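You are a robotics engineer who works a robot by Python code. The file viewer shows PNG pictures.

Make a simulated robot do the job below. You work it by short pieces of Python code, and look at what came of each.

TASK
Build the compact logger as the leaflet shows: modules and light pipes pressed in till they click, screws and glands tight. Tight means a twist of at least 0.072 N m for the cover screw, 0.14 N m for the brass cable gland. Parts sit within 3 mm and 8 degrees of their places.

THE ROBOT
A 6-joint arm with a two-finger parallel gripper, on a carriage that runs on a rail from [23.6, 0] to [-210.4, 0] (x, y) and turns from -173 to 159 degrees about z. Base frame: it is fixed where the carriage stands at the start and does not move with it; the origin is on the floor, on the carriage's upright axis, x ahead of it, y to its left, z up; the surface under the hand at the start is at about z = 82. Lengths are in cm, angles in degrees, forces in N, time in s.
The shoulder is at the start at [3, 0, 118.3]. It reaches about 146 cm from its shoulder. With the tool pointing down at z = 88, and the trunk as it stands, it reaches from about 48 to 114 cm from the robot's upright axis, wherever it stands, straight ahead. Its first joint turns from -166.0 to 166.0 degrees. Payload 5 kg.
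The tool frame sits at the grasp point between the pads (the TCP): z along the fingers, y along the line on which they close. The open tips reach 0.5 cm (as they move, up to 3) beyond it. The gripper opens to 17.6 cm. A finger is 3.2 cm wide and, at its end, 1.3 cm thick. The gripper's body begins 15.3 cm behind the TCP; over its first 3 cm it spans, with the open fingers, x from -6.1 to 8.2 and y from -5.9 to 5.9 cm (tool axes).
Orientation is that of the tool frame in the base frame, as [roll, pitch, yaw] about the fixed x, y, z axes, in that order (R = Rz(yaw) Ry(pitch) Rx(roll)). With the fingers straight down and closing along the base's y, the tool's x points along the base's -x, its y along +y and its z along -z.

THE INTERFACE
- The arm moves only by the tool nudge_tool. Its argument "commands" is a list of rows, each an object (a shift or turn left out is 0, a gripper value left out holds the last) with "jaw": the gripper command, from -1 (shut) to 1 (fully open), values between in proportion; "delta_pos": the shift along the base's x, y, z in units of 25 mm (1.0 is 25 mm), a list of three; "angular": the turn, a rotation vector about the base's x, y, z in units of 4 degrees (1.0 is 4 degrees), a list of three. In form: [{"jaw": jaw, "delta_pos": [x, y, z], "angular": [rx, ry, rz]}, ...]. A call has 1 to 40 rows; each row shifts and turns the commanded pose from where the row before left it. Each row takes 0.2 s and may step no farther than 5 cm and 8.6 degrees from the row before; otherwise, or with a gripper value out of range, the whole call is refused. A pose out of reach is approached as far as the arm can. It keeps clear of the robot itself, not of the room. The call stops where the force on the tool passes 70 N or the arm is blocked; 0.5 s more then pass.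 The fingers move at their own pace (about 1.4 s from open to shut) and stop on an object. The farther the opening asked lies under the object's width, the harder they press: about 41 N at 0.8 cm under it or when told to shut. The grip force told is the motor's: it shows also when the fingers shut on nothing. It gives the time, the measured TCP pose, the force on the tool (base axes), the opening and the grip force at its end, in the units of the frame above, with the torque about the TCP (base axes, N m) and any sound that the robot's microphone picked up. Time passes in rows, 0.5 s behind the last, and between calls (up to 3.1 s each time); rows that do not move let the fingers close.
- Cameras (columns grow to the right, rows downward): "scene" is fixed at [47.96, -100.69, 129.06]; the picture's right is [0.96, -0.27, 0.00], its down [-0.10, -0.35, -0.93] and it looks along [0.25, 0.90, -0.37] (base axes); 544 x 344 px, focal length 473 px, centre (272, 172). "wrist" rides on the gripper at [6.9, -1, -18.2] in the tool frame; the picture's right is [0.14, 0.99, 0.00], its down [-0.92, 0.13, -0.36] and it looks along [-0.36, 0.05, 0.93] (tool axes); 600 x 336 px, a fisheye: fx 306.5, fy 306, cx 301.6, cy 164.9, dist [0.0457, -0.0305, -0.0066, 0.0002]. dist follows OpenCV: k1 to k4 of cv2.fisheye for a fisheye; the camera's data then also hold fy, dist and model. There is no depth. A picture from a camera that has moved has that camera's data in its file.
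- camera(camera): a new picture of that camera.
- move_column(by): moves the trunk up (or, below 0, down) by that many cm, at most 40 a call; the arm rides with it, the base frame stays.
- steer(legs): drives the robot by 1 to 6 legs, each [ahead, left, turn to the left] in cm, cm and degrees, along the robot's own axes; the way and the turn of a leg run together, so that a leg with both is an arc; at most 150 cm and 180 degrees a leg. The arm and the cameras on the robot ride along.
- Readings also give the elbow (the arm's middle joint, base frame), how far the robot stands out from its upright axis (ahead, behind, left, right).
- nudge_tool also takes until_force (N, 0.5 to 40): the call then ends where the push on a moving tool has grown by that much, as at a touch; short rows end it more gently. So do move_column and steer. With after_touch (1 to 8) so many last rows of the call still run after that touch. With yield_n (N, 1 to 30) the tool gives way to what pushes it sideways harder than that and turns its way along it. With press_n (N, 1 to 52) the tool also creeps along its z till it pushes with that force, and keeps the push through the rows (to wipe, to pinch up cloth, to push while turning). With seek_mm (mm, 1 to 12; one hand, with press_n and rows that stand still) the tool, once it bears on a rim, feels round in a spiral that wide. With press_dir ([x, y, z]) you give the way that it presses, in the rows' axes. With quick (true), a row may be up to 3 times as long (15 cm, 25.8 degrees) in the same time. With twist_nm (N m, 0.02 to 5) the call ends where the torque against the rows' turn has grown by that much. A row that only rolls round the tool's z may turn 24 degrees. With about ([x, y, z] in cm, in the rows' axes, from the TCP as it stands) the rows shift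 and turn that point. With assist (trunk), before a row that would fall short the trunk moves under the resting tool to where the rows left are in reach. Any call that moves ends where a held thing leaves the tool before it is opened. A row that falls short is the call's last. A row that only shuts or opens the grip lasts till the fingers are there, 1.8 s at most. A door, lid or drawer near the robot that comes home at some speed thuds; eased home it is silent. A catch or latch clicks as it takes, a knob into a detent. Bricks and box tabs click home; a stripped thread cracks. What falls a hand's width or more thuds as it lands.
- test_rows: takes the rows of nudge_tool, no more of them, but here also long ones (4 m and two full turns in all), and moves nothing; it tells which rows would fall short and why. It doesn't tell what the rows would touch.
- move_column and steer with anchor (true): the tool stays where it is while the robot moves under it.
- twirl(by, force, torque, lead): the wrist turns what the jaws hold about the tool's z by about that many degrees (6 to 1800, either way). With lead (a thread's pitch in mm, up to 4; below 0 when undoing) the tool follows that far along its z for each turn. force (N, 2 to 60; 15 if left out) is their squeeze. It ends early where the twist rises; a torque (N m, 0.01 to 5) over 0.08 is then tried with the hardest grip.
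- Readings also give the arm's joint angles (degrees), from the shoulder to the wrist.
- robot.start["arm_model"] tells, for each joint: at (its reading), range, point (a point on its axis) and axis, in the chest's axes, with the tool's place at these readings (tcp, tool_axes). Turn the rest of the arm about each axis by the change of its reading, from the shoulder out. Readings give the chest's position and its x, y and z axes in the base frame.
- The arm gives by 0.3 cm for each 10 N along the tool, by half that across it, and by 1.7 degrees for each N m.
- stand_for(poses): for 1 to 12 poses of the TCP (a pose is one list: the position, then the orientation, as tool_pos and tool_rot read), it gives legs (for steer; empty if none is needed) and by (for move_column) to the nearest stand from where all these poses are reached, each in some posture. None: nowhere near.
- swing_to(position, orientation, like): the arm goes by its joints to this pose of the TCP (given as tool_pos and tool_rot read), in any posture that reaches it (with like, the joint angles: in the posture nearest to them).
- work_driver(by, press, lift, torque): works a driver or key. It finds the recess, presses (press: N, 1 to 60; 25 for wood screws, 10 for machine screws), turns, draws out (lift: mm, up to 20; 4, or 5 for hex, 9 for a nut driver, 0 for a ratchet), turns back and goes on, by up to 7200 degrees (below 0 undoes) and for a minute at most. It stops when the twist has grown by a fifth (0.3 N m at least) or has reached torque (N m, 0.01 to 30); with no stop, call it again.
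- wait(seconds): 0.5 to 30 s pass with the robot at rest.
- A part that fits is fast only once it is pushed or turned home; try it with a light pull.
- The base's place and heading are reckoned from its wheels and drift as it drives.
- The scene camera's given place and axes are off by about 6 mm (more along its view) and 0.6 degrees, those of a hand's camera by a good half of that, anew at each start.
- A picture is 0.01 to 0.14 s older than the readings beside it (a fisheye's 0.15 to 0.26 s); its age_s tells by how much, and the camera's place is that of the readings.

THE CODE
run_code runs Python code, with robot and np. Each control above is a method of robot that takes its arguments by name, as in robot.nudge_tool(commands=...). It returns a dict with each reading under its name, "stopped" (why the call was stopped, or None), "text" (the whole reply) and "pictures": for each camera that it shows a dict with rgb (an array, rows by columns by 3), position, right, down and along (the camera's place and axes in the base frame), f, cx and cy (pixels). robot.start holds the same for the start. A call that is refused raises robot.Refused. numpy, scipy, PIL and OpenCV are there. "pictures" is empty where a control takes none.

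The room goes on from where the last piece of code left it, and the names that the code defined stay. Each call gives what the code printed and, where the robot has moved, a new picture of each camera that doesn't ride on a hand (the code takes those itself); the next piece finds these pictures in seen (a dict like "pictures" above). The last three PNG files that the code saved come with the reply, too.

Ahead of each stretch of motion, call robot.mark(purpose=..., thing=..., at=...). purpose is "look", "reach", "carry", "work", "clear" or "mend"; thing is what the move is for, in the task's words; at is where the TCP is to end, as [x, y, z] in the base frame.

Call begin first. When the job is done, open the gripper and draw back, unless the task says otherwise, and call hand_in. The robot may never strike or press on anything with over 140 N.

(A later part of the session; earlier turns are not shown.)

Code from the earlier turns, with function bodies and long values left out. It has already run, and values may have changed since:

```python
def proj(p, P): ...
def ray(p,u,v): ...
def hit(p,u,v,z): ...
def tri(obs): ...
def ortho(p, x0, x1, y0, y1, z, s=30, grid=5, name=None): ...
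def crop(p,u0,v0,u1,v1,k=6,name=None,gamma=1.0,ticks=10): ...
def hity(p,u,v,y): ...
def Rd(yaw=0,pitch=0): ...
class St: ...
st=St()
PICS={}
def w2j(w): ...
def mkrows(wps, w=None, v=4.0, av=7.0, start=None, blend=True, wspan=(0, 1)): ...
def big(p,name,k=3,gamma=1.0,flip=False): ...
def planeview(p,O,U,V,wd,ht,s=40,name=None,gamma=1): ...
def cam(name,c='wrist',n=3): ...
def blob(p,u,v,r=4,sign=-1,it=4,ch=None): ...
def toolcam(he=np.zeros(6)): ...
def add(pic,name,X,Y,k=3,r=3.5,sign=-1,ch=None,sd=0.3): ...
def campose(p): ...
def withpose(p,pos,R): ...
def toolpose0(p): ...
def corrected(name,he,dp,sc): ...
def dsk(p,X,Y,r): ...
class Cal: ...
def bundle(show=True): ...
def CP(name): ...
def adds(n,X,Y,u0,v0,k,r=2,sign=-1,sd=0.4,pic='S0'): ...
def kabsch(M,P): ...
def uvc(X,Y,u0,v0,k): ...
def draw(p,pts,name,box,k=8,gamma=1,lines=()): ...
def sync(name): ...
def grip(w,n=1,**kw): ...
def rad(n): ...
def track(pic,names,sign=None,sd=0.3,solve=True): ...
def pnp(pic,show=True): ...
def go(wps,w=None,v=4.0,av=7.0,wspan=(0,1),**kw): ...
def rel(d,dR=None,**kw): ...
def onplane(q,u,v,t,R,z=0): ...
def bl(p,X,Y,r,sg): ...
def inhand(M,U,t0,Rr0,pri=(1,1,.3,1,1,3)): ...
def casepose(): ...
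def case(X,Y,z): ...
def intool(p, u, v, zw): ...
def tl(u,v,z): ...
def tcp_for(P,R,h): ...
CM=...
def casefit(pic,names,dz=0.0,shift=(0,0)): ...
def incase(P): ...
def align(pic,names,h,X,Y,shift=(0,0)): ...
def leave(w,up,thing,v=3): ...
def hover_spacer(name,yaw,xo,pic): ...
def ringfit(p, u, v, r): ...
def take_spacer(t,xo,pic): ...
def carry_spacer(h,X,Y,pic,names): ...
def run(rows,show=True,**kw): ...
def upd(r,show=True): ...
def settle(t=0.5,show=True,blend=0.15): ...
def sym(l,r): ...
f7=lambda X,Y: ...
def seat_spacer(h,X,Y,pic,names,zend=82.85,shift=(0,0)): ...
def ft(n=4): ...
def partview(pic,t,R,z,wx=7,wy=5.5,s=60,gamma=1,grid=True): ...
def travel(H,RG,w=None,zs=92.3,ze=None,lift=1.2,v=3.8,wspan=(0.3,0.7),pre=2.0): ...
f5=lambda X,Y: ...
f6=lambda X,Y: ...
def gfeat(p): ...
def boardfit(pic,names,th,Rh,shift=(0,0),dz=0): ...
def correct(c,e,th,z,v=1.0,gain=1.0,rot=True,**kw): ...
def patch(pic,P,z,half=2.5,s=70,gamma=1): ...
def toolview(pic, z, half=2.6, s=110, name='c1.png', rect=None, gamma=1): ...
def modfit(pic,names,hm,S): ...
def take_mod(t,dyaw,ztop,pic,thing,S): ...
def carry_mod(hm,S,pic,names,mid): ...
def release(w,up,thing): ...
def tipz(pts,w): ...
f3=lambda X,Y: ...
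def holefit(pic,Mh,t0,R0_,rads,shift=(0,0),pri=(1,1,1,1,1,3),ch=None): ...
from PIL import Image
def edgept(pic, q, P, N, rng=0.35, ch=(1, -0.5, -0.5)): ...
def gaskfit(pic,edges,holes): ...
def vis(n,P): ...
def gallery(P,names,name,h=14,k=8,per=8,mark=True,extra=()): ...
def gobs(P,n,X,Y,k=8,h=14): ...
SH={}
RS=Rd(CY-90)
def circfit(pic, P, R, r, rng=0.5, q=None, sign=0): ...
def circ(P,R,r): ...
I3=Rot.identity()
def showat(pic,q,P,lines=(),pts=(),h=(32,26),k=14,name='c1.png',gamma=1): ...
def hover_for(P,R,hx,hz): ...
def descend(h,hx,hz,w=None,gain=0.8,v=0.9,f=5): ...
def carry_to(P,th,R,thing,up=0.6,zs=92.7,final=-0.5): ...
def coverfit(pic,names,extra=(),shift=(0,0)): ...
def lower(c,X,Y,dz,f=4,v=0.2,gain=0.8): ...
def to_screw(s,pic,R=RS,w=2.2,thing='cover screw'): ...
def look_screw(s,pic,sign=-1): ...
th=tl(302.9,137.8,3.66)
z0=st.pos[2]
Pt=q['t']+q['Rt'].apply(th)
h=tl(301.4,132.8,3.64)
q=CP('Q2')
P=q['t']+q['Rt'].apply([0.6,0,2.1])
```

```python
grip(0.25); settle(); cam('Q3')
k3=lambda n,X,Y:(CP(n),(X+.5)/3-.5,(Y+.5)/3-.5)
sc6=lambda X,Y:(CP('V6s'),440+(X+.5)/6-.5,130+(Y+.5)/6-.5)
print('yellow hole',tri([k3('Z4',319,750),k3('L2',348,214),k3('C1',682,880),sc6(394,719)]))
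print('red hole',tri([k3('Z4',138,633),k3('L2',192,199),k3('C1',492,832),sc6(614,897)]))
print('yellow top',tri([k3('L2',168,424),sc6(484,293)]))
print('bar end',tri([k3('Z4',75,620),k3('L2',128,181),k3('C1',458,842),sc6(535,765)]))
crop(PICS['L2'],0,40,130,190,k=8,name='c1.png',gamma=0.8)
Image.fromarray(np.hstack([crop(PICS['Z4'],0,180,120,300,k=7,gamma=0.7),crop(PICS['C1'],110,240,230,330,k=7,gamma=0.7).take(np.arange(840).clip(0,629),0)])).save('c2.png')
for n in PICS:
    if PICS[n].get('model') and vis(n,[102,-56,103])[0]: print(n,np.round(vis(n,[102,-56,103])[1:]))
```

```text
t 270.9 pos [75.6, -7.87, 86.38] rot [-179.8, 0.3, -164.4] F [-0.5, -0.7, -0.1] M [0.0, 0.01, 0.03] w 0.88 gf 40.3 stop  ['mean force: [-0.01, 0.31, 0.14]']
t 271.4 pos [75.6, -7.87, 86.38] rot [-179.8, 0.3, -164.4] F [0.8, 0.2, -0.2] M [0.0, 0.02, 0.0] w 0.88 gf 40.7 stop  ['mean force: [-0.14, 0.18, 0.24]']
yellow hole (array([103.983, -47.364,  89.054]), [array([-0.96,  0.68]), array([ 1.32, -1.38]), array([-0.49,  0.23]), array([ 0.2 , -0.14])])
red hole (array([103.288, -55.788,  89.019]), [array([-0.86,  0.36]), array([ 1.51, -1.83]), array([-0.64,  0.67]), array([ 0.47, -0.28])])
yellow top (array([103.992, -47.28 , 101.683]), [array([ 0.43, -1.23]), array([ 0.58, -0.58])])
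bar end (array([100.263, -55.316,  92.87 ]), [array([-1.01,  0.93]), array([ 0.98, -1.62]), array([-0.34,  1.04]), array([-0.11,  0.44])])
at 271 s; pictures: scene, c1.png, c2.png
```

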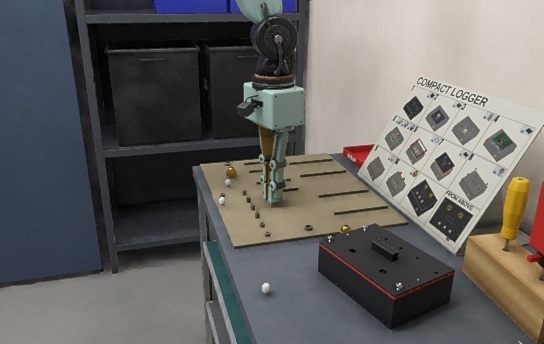

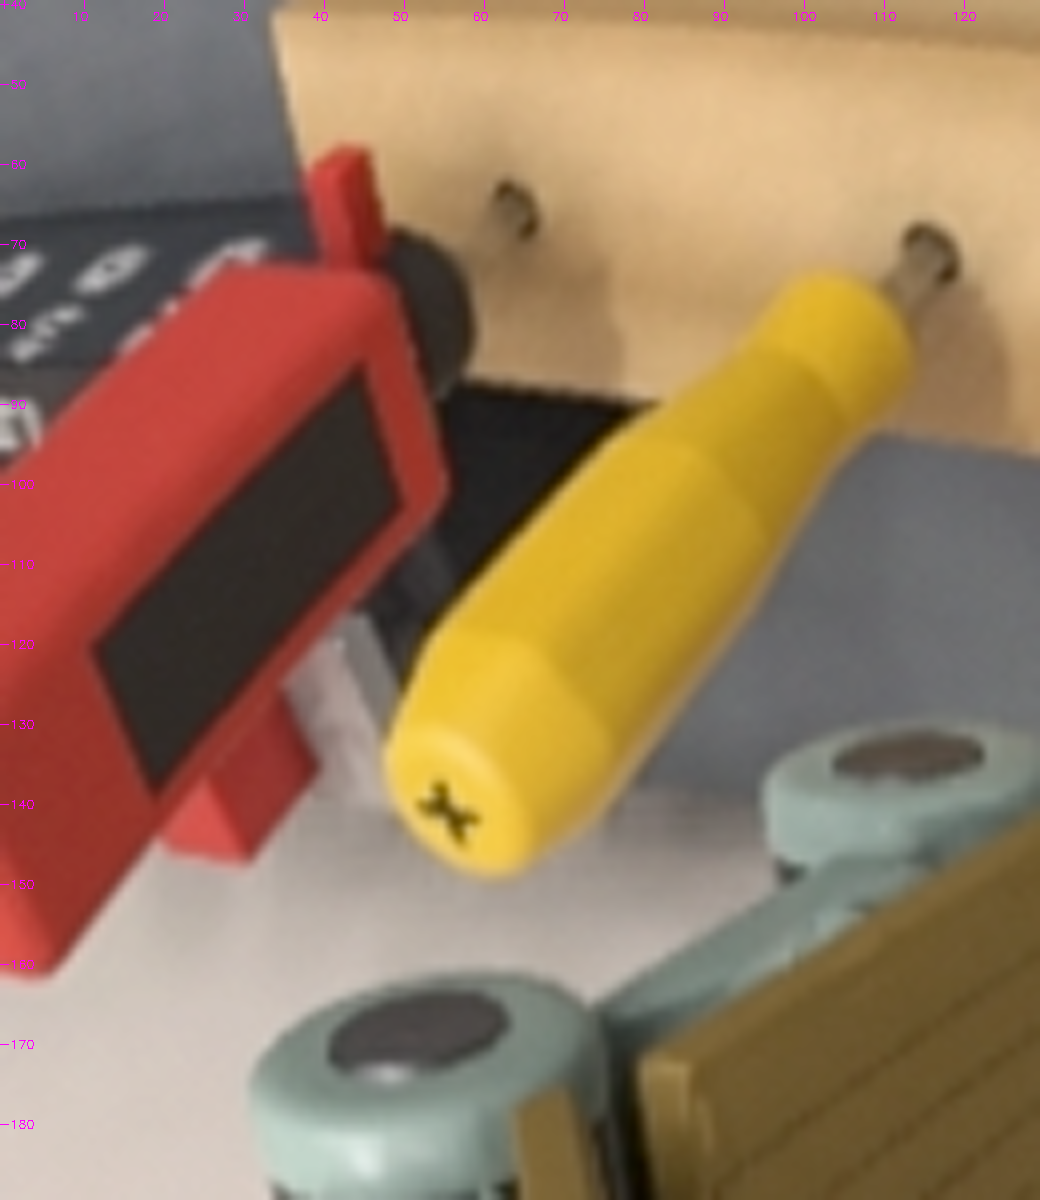

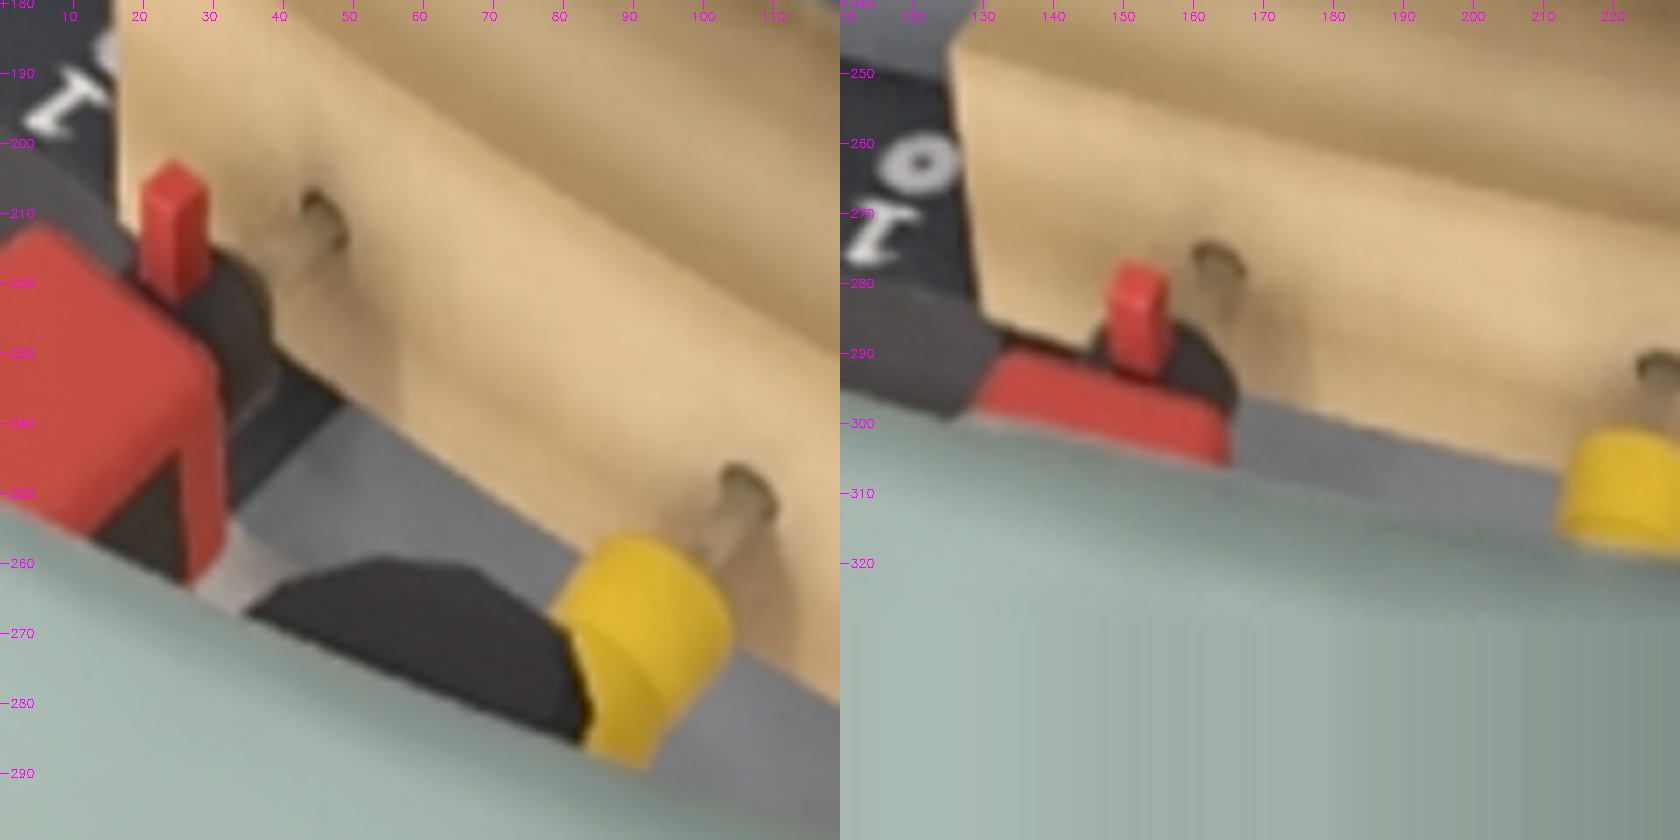

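```python
th=tl(303.2,136.5,3.75); print(th)
carry_to(case(*CM['h4'])+[0,-0.08,0],th,RS,'cover screw',up=0.45,zs=93.0)
cam('Q4'); big(PICS['Q4'],'c2.png',gamma=0.7)
q=coverfit('Q4',['G2','L1','L2','d2','d1'])
Pt=q['t']+q['Rt'].apply(th); print(incase(Pt),proj(q,case(*CM['h4'])))
showat('Q4',q,Pt,[circ(case(*CM['h4']),I3,.26)],[Pt],h=(20,15),k=28,gamma=0.7)
```

```text
[0.549 0.016 3.75 ]
t 276.3 pos [90.37, -49.21, 92.21] rot [-179.7, 0.0, -164.3] F [-0.6, -0.8, 0.6] M [0.0, 0.02, 0.04] w 0.88 gf 40.5 stop  ['mean force: [-0.1, 0.24, 0.04]']
Q4 dp [ 0.036  0.087 -0.026  0.006  0.     0.172] res {'G2': [-0.3, 0.1], 'L1': [0.0, -0.2], 'L2': [0.2, -0.2], 'd2': [0.2, 0.3], 'd1': [0.3, 0.6]}
[-8.203 -3.287 88.523] [304.728 134.044]
at 276 s; pictures: scene, c2.png, c1.png
```

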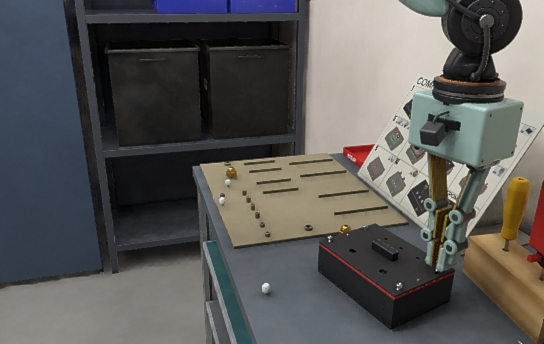

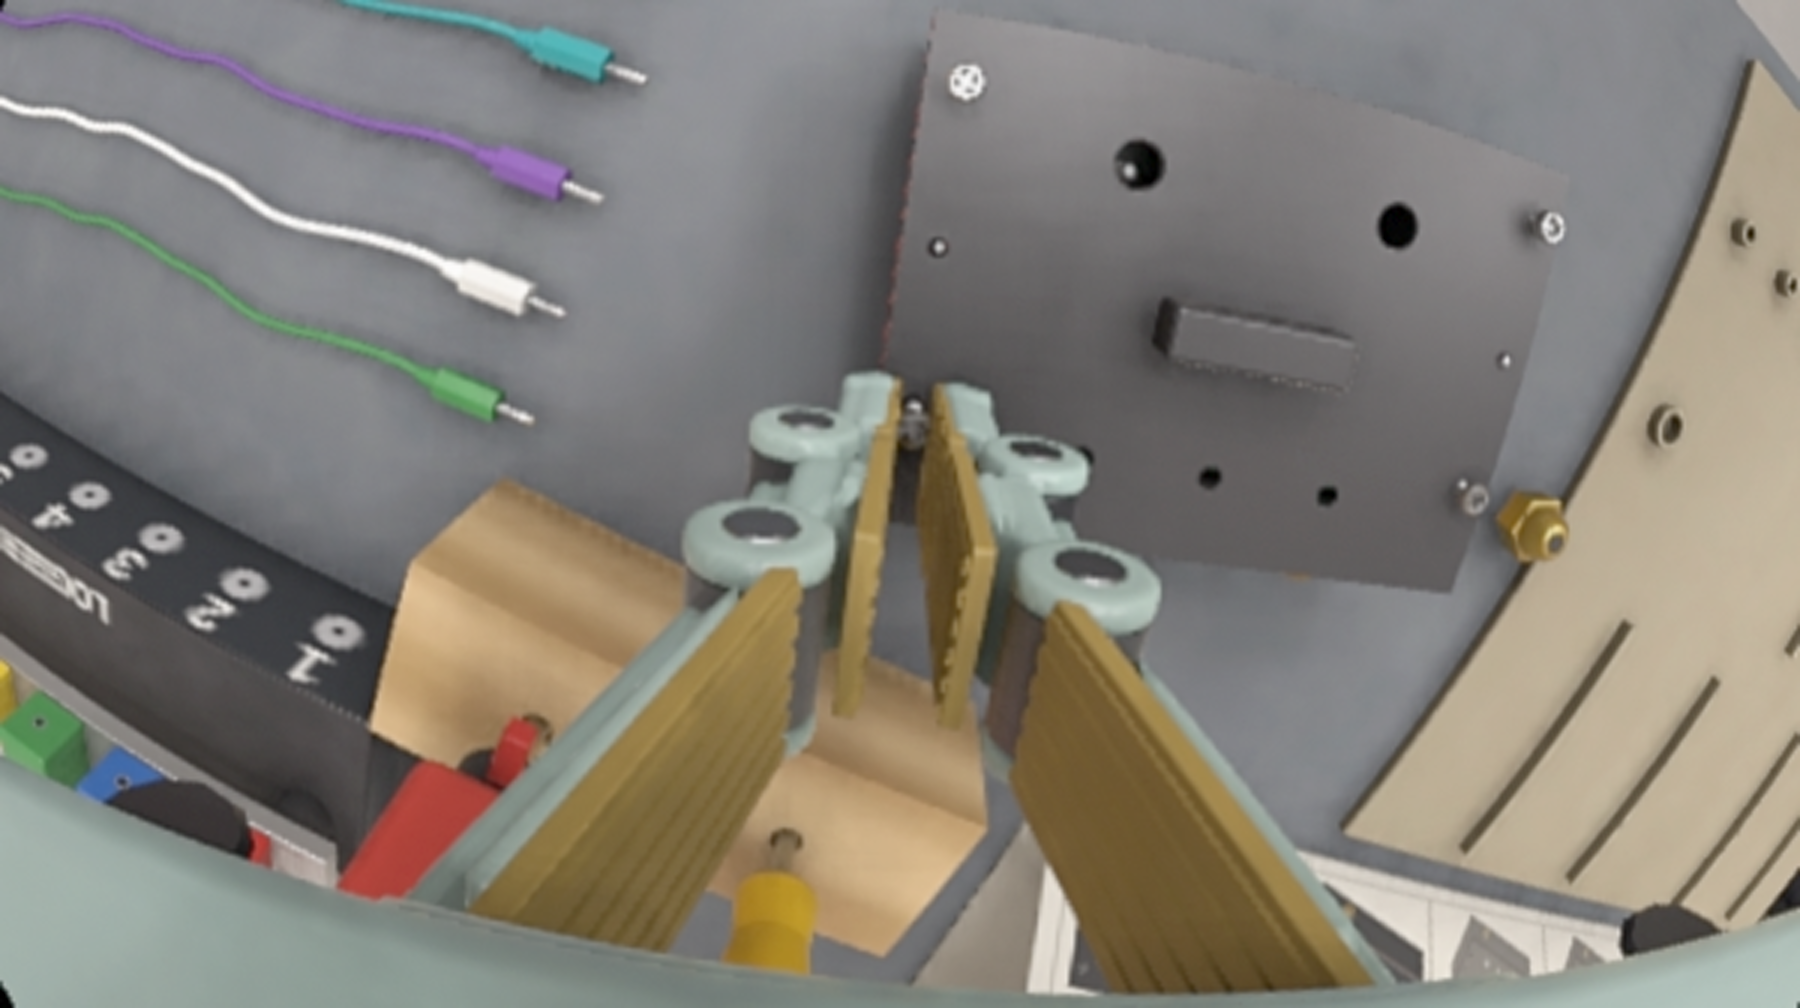

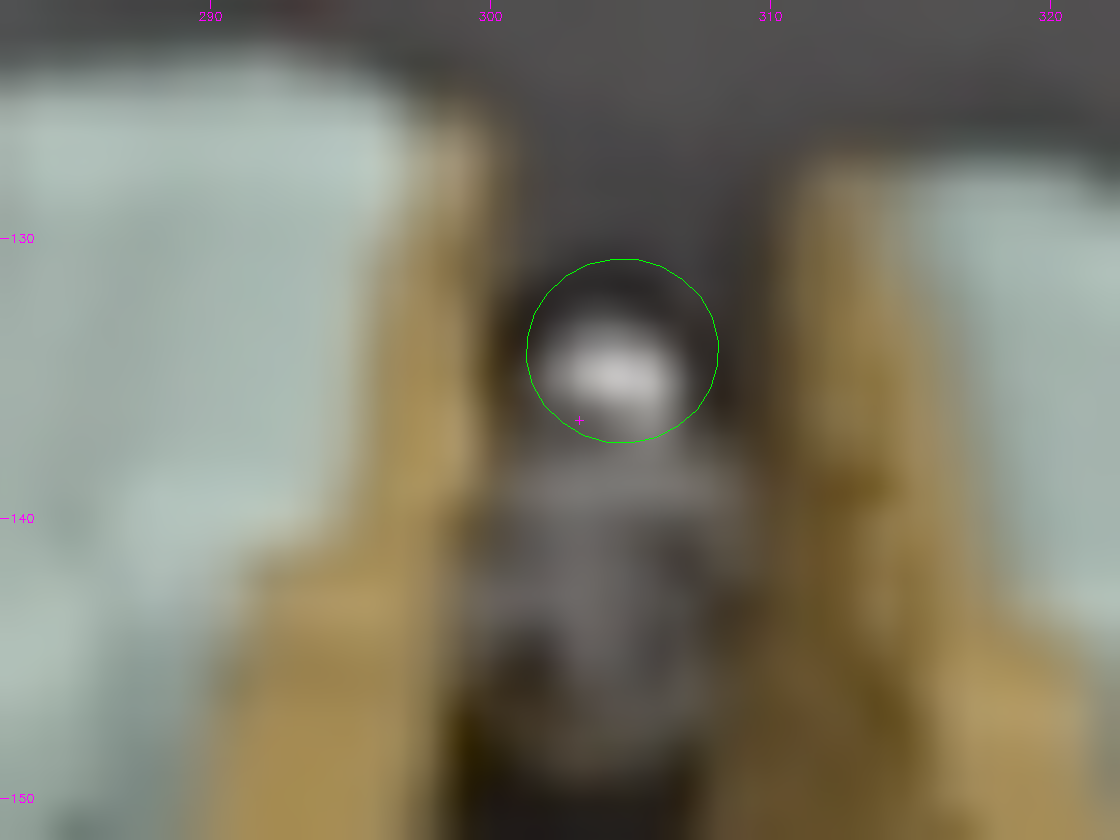

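```python
th=tl(304.3,136.0,3.75); q=coverfit('Q4',['G2','L1','L2','d2','d1'],extra=[('h4',304.3,134.0)]); Pt=q['t']+q['Rt'].apply(th); print(incase(Pt))
z0=st.pos[2]; lower(incase(Pt),-8.1,-3.2,st.pos[2]-91.22,gain=0.8,f=5,v=0.15)
cam('Q5'); q=coverfit('Q5',['G2','L1','L2','d2','d1']); Pt=q['t']+q['Rt'].apply(th); print(incase(Pt),z0-st.pos[2])
showat('Q5',q,Pt,[circ(case(*CM['h4']),I3,.26)],[Pt],h=(20,15),k=28,gamma=0.7)
```

```text
Q4 dp [ 0.037  0.106 -0.05  -0.    -0.004  0.185] res {'G2': [-0.5, 0.1], 'L1': [-0.1, -0.2], 'L2': [0.1, -0.2], 'd2': [-0.0, 0.2], 'd1': [0.3, 0.6], 'h4': [0.2, 0.0]}
[-8.11  -3.243 88.498]
t 278.5 pos [90.26, -49.19, 91.3] rot [-179.7, 0.0, -164.4] F [0.4, 0.4, -0.3] M [0.01, -0.02, 0.01] w 0.88 gf 40.7 stop  []
t 279.0 pos [90.25, -49.19, 91.31] rot [-179.8, 0.0, -164.3] F [-0.1, -0.6, 0.0] M [-0.01, -0.03, 0.01] w 0.88 gf 40.7 stop  ['mean force: [0.02, 0.16, 0.05]']
Q5 dp [-0.007  0.127 -0.025  0.008 -0.001  0.319] res {'G2': [-0.4, 0.2], 'L1': [0.0, -0.2], 'L2': [0.3, -0.2], 'd2': [0.1, 0.2], 'd1': [0.2, 0.6]}
[-8.044 -3.142 87.508] 0.8999999999999915
at 279 s; pictures: scene, c1.png
```

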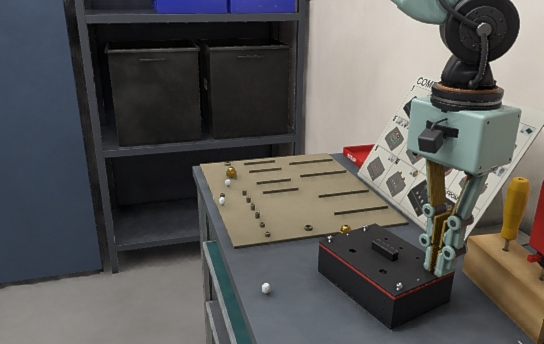

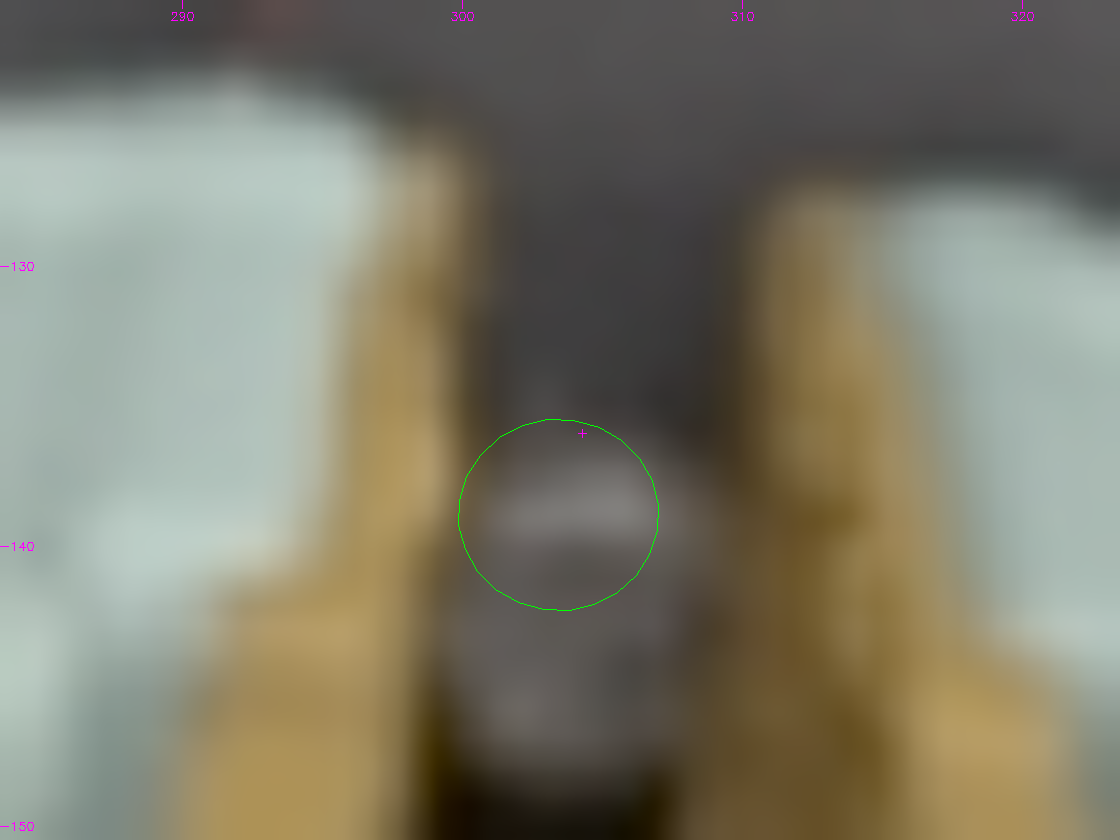

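```python
leave(1.9,3,'cover screw')
add('L2','dy0',348,214,sign=0,sd=.5)
A=tri([(CP('L2'),28.0,72.6),(CP('Z4'),4.9,211.6),(CP('C1'),133.8,289.8),k3('Q4',427,762)]); print('-x-y',A)
B=tri([(CP('L2'),47.6,74.5),(CP('Z4'),29.8,232.4),(CP('C1'),164.5,297.8),sc6(536,680)]); print('-x+y',B)
Cc=tri([(CP('L2'),55.5,100.5),(CP('Z4'),31.5,256.6)]); print('+x+y',Cc)
def onvert(q,u,v,xy):
    d=ray(q,u,v); o=q['position']; s=((np.array(xy)-o[:2])@d[:2])/(d[:2]@d[:2]); return o+s*d
print('top',onvert(CP('L2'),5.8,161.4,Cc[0][:2]))
n=np.cross(Cc[0]-B[0],[0,0,1]); q=CP('L2')
for X,Y in [(362,360),(404,510),(158,803),(90,652),(50,975)]:
    d=ray(q,(X+.5)/8-.5,40+(Y+.5)/8-.5); print(q['position']+d*((B[0]-q['position'])@n)/(d@n))
print(robot.stand_for(poses=[[103.3,-55.8,100,180,0,171],[103.3,-55.8,113,180,0,171],[78,-35.7,108,180,0,171]])['text'])
big(PICS['V3'],'c1.png',gamma=.8); big(PICS['G3'],'c2.png',gamma=.8);  big(PICS['B4'],'c3.png',gamma=.8)
```

```text
-x-y (array([101.205, -57.296,  94.138]), [array([ 0.92, -1.21]), array([-0.6,  0.6]), array([-0.14,  1.08]), array([-0.45, -1.  ])])
-x+y (array([101.531, -53.606,  94.085]), [array([ 1.7 , -1.48]), array([-1.07, -0.3 ]), array([-0.88,  1.78]), array([-0.32,  0.23])])
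+x+y (array([105.405, -54.189,  93.882]), [array([ 1.02, -0.63]), array([-1.23,  0.3 ])])
top [105.4   -54.192 104.26 ]
[102.336 -53.727  95.214]
[105.008 -54.129  95.117]
[105.089 -54.141 101.392]
[102.382 -53.734 101.559]
[105.403 -54.188 104.263]
legs: [[23.24, 0.01, 0.0]]
by: 10.0
at 280 s; pictures: scene, c1.png, c2.png, c3.png
```

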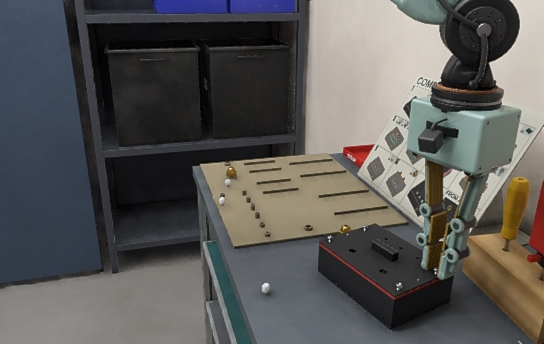

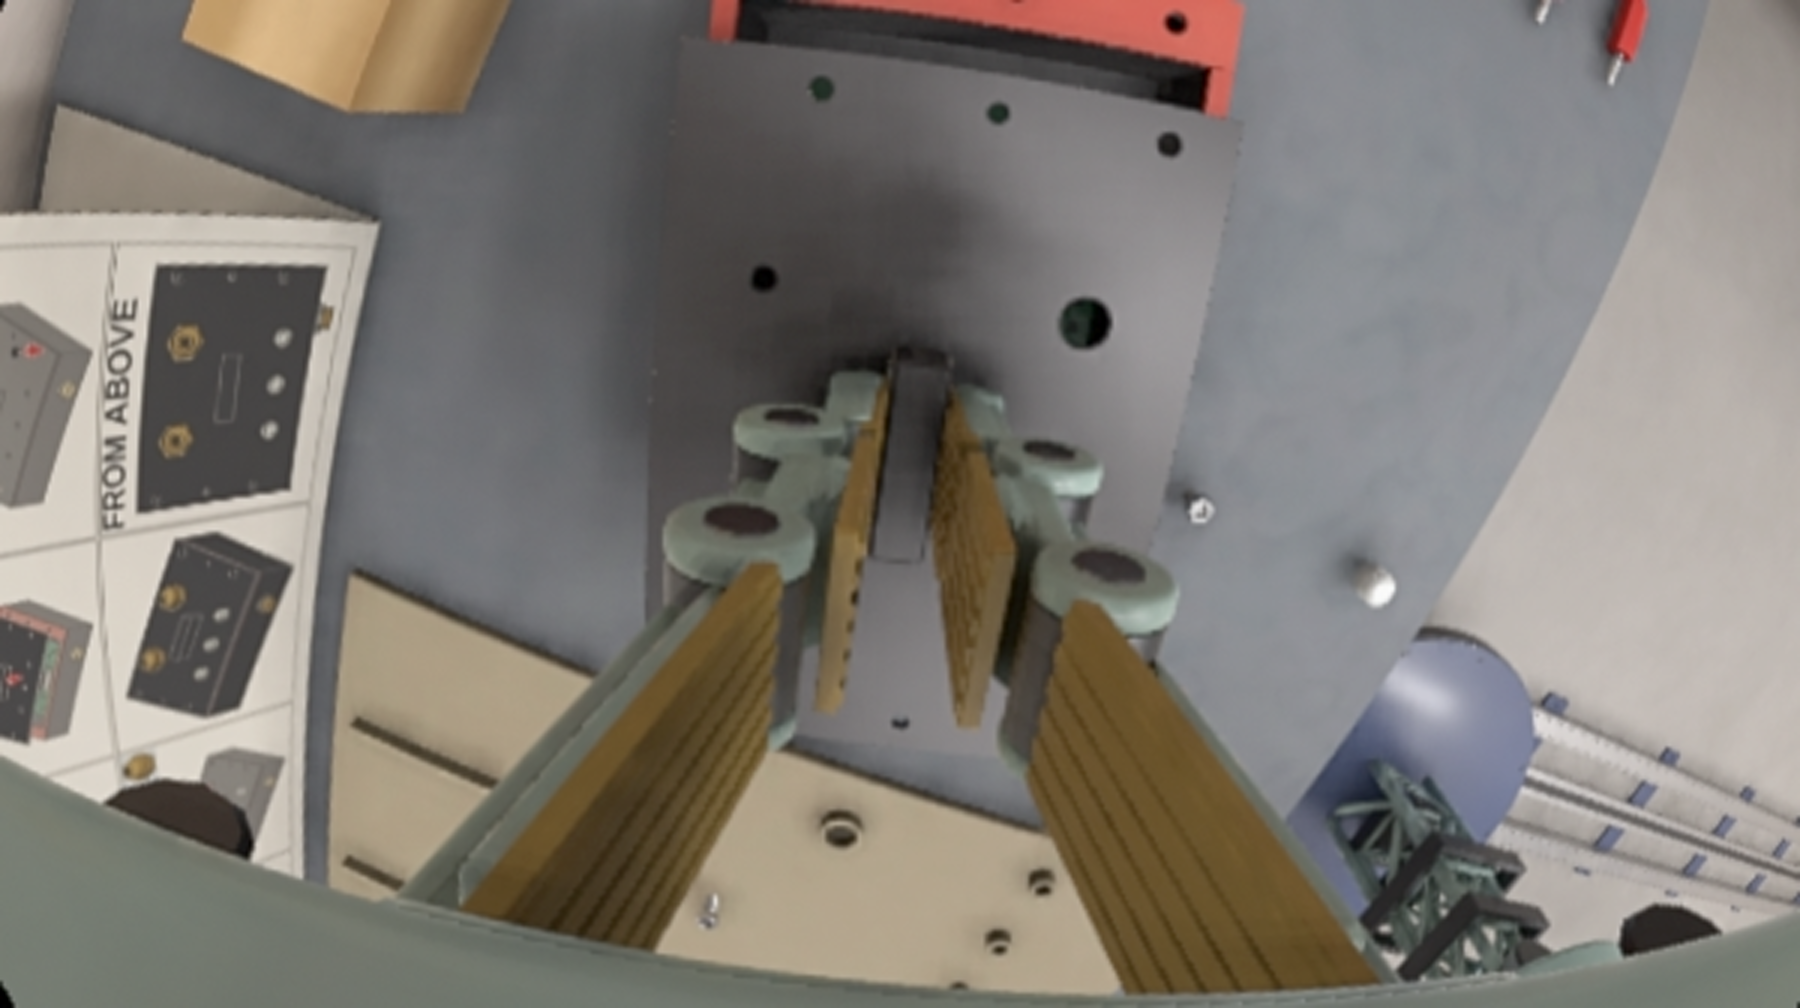

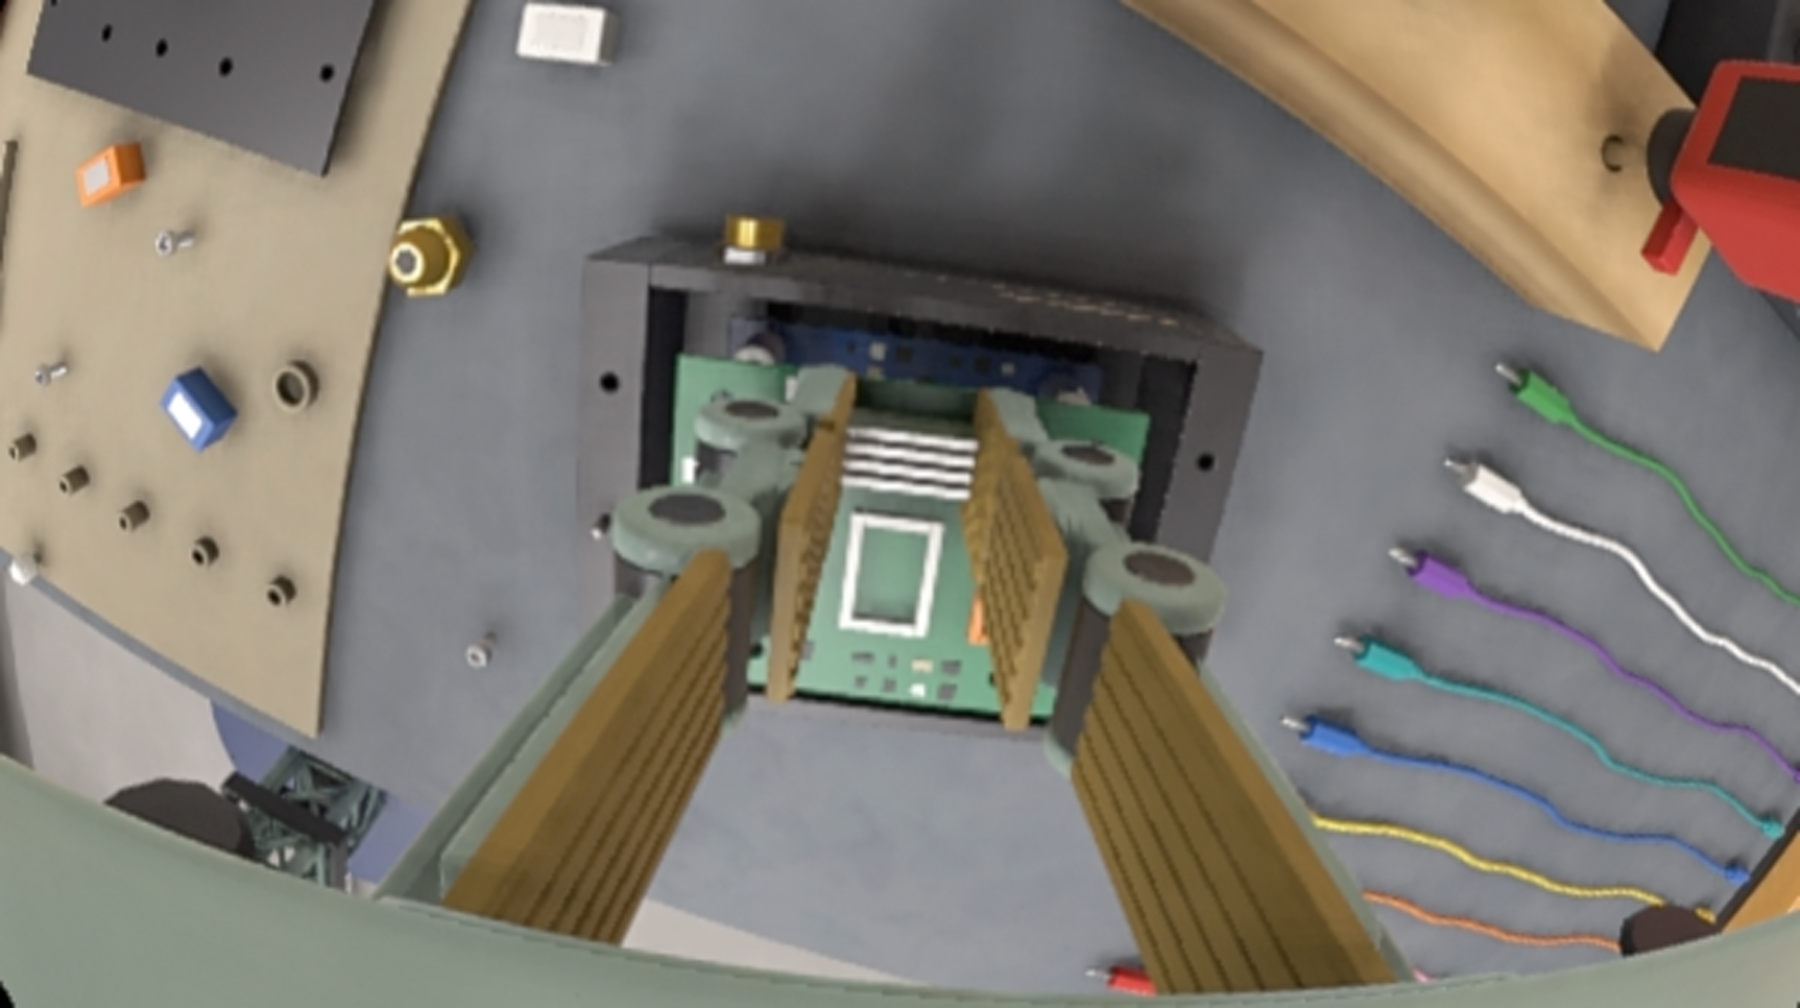

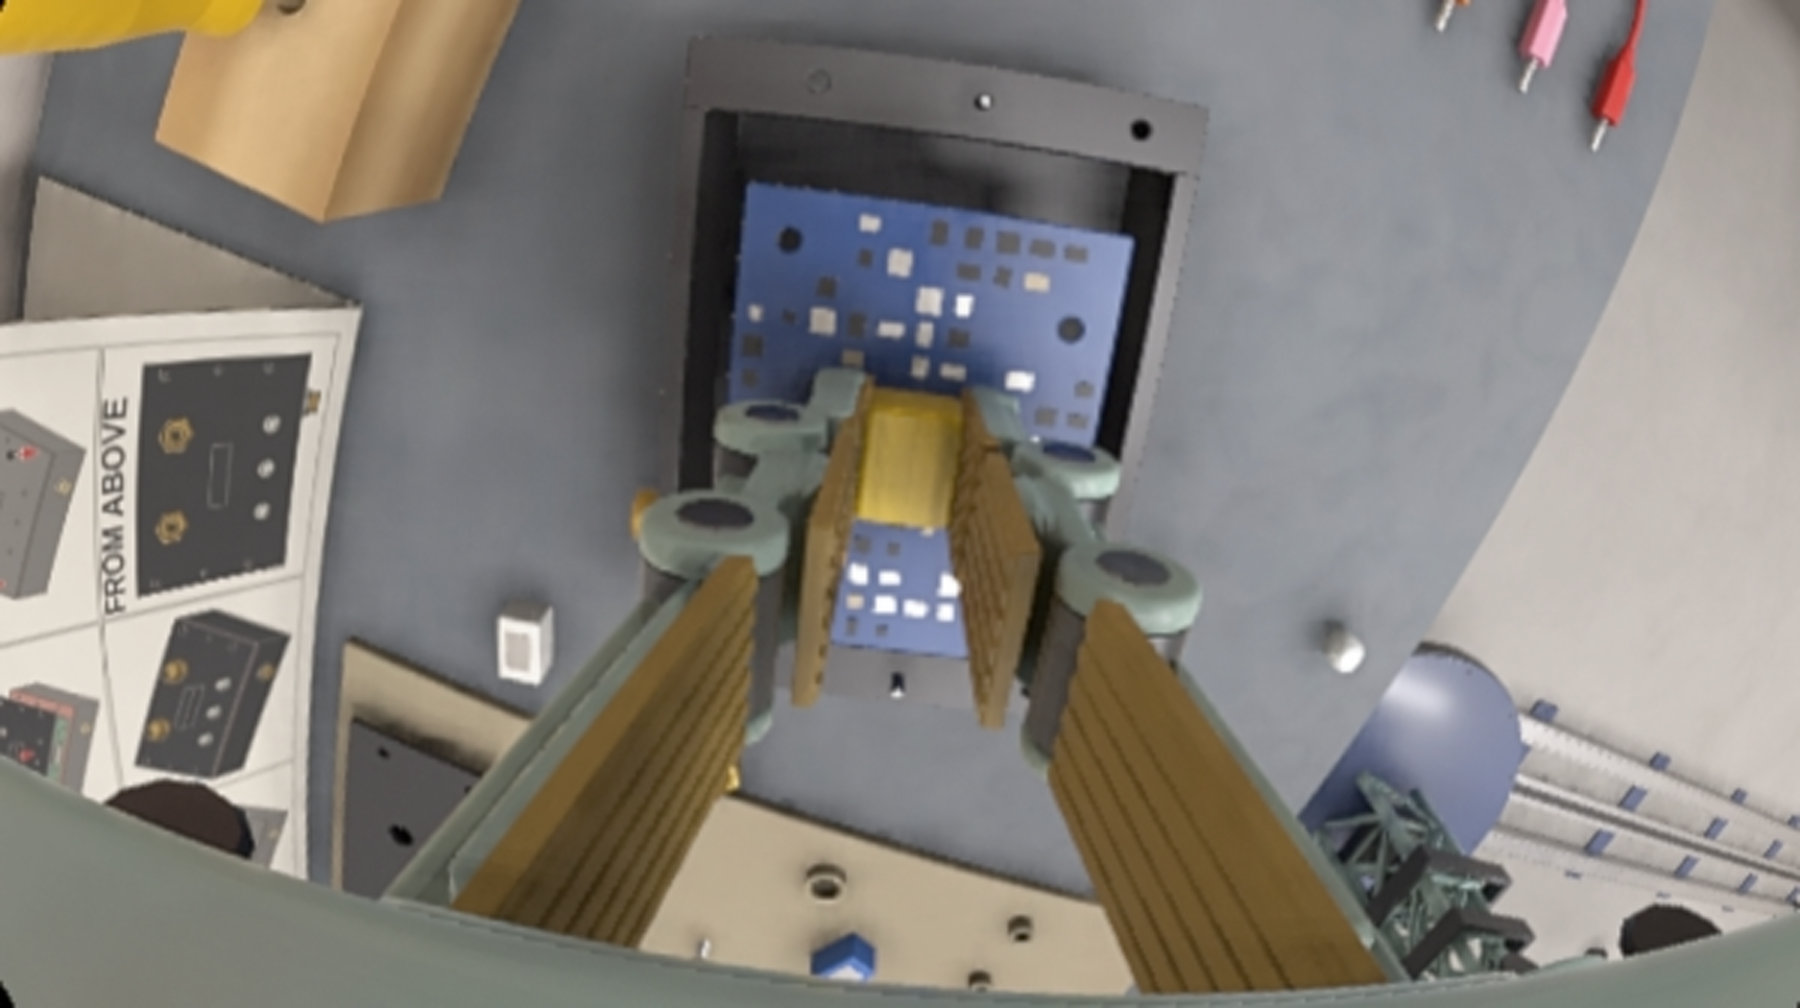

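```python
print(robot.start['arm_model'])
print('wall foot',[hit(CP('L2'),u/3,v/3,81.8).round(1) for u,v in ((250,412),(530,448))],[hit(CP('L1'),u/3,v/3,81.8).round(1) for u,v in ((100,395),(1130,545))])
print('red block',tri([(CP('L2'),26,143),k3('Q4',262,845)]))
for b in (12,15,18):
    print(b,robot.stand_for(poses=[[103.3-b,-55.8,100,180,0,-97],[103.3-b,-55.8,110,180,0,-97],[64.4-b,-5.9,86.5,180,0,-164]])['text'].replace('\n',' '))
big(PICS['W0'],'c1.png',gamma=.8); big(PICS['S0'],'c2.png',gamma=.8)
print(st.last['text'])
```

```text
{'at': [-16.12, 25.12, 0.0, 103.01, 0.0, 51.87, 16.12], 'range': [[-164.0, 164.0], [-84.0, 118.0], [0.0, 0.0], [2.0, 147.0], [-164.0, 164.0], [-115.0, 115.0], [-172.0, 172.0]], 'point': [[3.0, 0.0, -17.8], [3.0, 0.0, 0.0], [10.95, 2.3, 17.65], [33.4, 8.79, 56.91], [47.45, 12.84, 51.15], [71.62, 19.83, 31.4], [71.62, 19.83, 24.4]], 'axis': [[0.0, 0.0, -1.0], [-0.2776, 0.9607, 0.0], [0.0, 0.0, 0.0], [-0.2776, 0.9607, 0.0], [0.7557, 0.2184, -0.6175], [-0.2776, 0.9607, 0.0], [0.0001, 0.0, -1.0]], 'slides': [False, False, False, False, False, False, False], 'tcp': [71.62, 19.83, -1.9], 'tool_axes': [[-1.0, 0.0, -0.0001], [0.0, 1.0, 0.0], [0.0001, 0.0, -1.0]]}
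wall foot [array([123.2, -65.1,  81.8]), array([123.2, -44.9,  81.8])] [array([124.1, -60.5,  81.8]), array([125. ,  11.2,  81.8])]
red block (array([112.141, -64.03 ,  93.251]), [array([  4.01, -10.24]), array([-8.21, 12.09])])
12 legs: [] by: 10.0
15 legs: [] by: 10.0
18 legs: [] by: 10.0
t: 280.0
tool_pos: [90.25, -49.2, 91.27]
tool_rot: [-179.8, 0.0, -164.3]
ft_force: [0.1, 0.1, 0.1]
mean force: [0.13, -0.27, -0.23]
moment: [-0.01, -0.01, 0.01]
grip_width: 1.83
grip_force: 0.2
joint angles: [29.3, 59.9, 0.0, 63.9, -0.1, 56.0, -44.9]
elbow: [54.05, -28.77, 147.14]
joints allow a turn about the tool's z of: [210.0, -120.0]
trunk travel left (down, up): [-15.0, 20.0]
robot x, y, heading: [0.27, -0.08, 0.2]
stands out: [97.1, 233.4, 35.2, 55.8]
chest position: [0.01, 0.03, 118.38]
chest axes: [[1.0, 0.0, 0.0], [0.0, 1.0, 0.0], [0.0, 0.0, 1.0]]
at 280 s; pictures: scene, c1.png, c2.png
```

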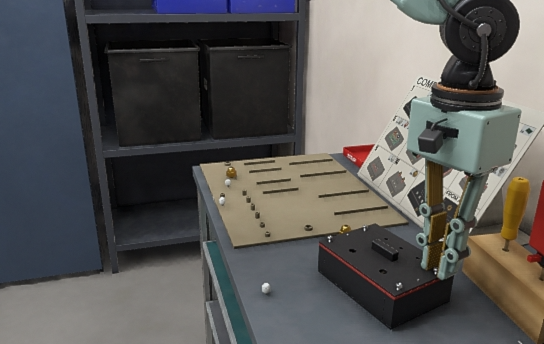

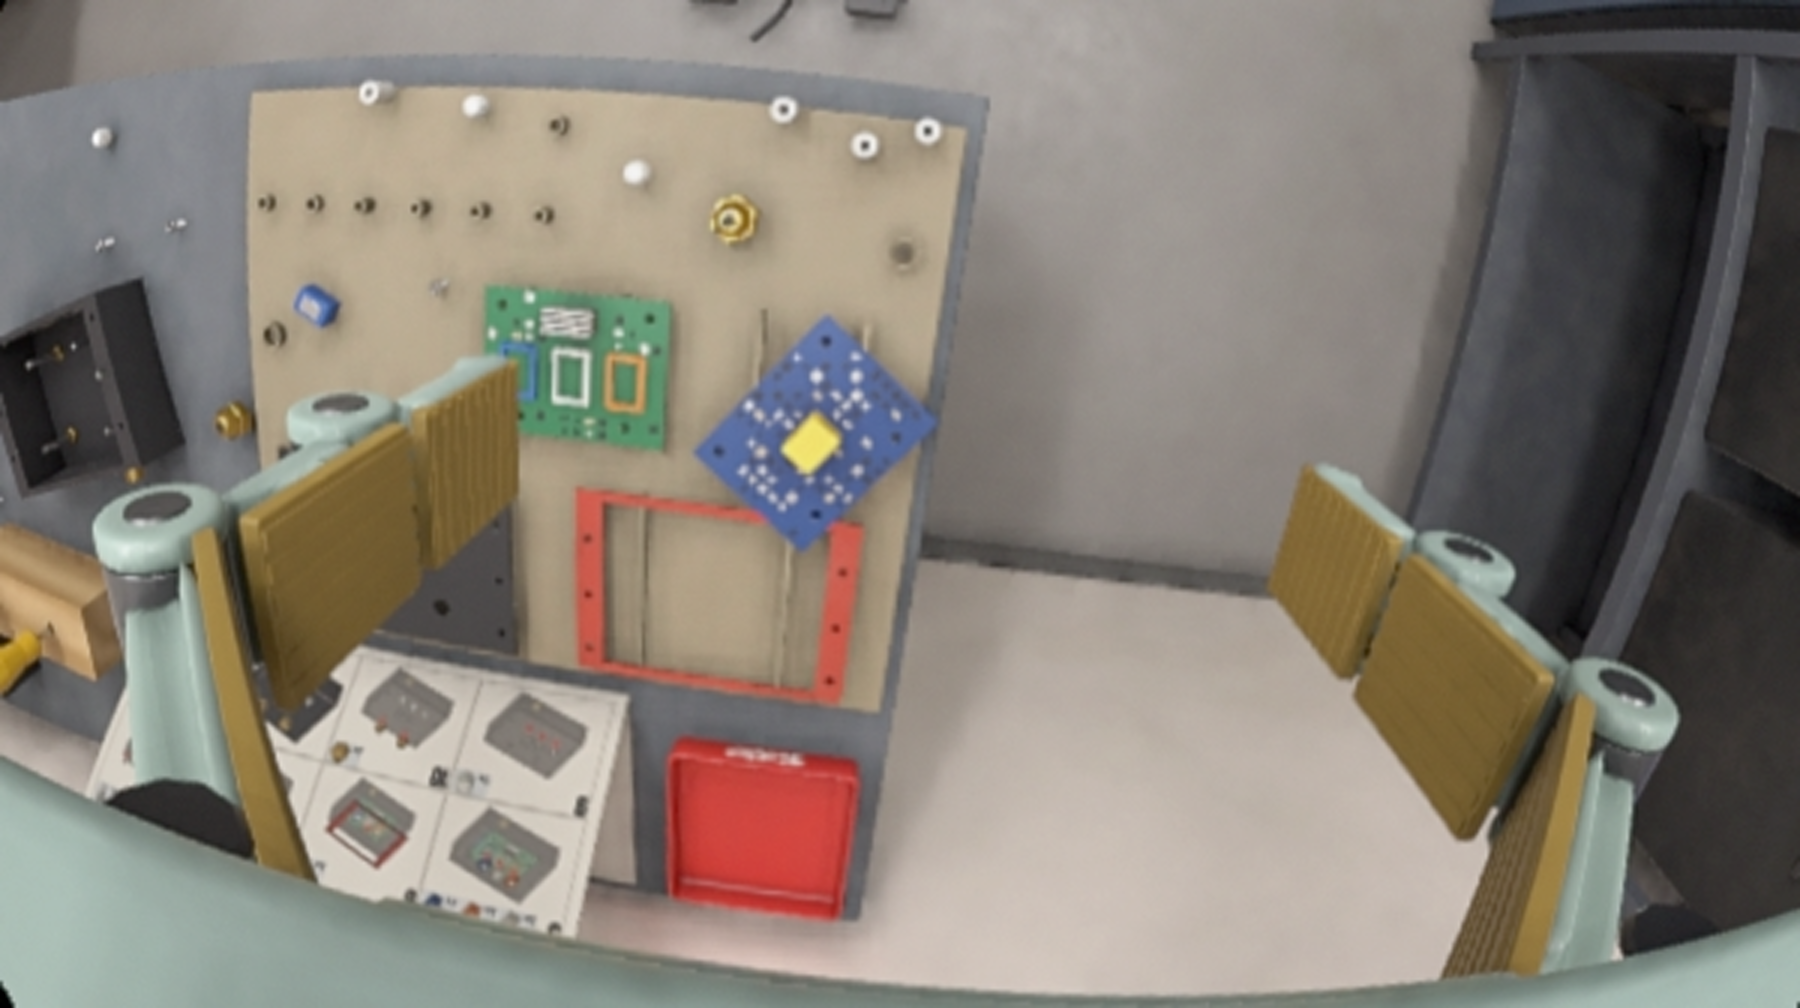

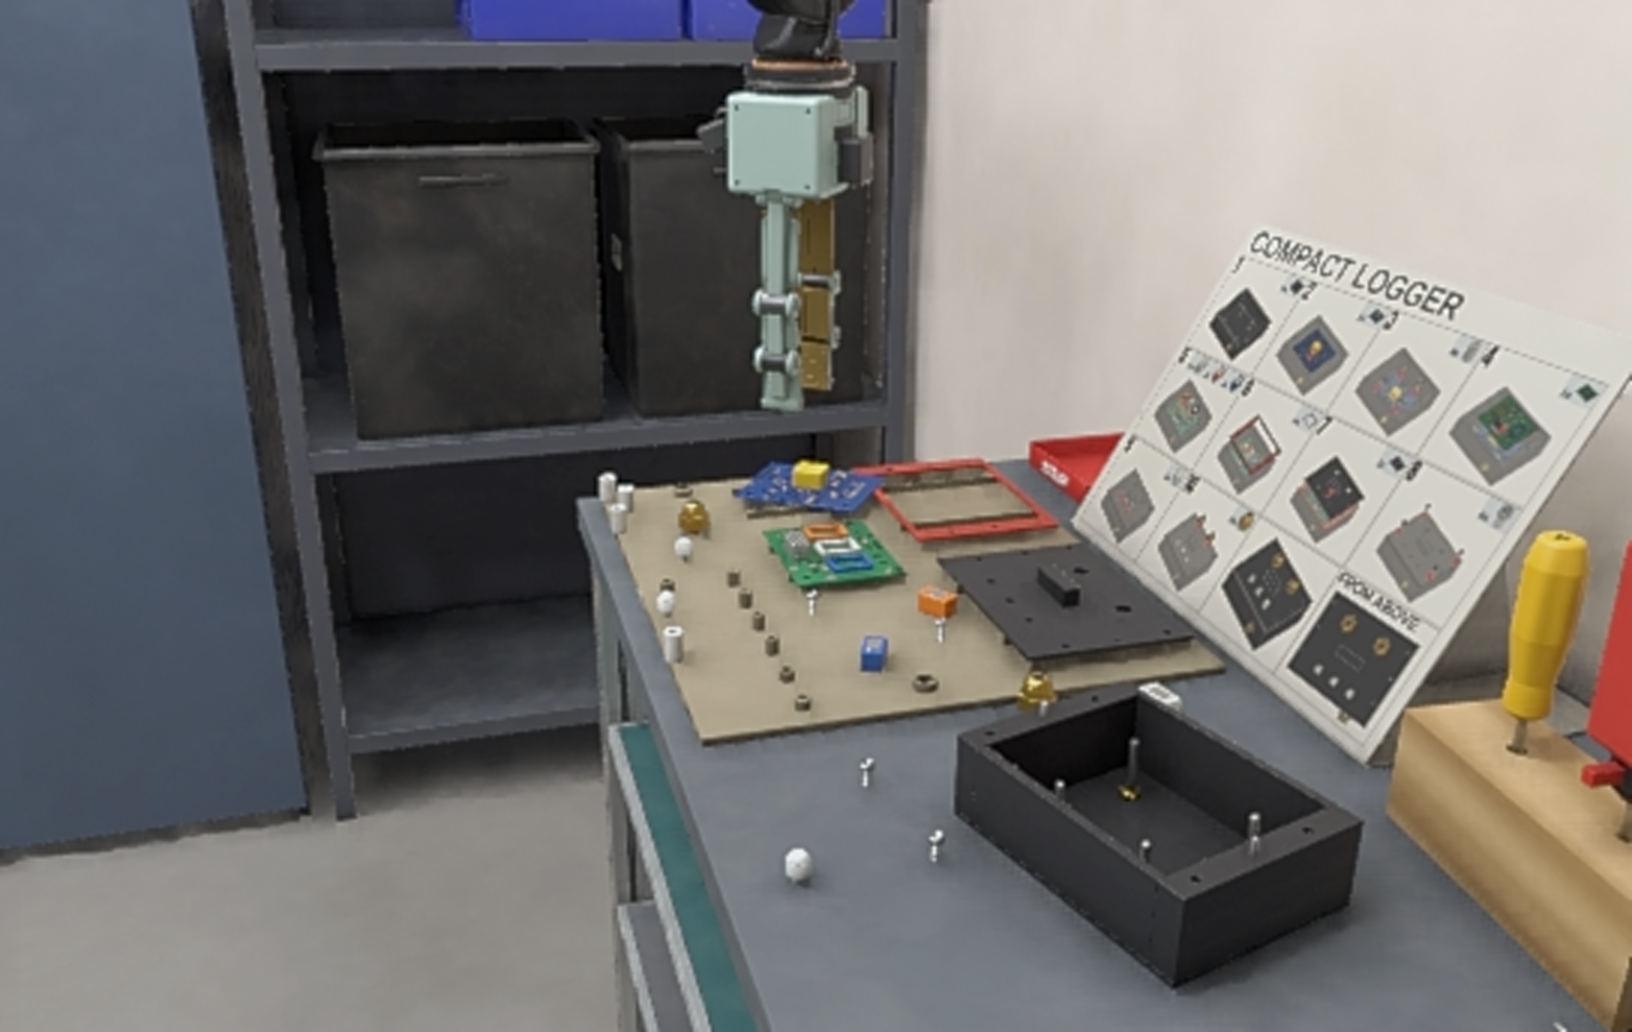

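```python
def test(wps,v=30,av=60):
    rows=mkrows(wps,None,v,av,start=(st.cmd,st.cR)); return robot.test_rows(commands=rows)['text'][:500]
RE=Rd(83)
for b in (10,15):
    print(b,test([(np.array([103.3-b,-55.8,110]),RE),(np.array([103.3-b,-55.8,100]),RE)]))
    print(b,test([(np.array([70,-30,100]),RS),(np.array([64.4-b,-5.9,86.3]),RS)]))
```

```text
10 every row is in reach
10 every row is in reach
15 every row is in reach
15 every row is in reach
at 280 s; pictures: scene
```

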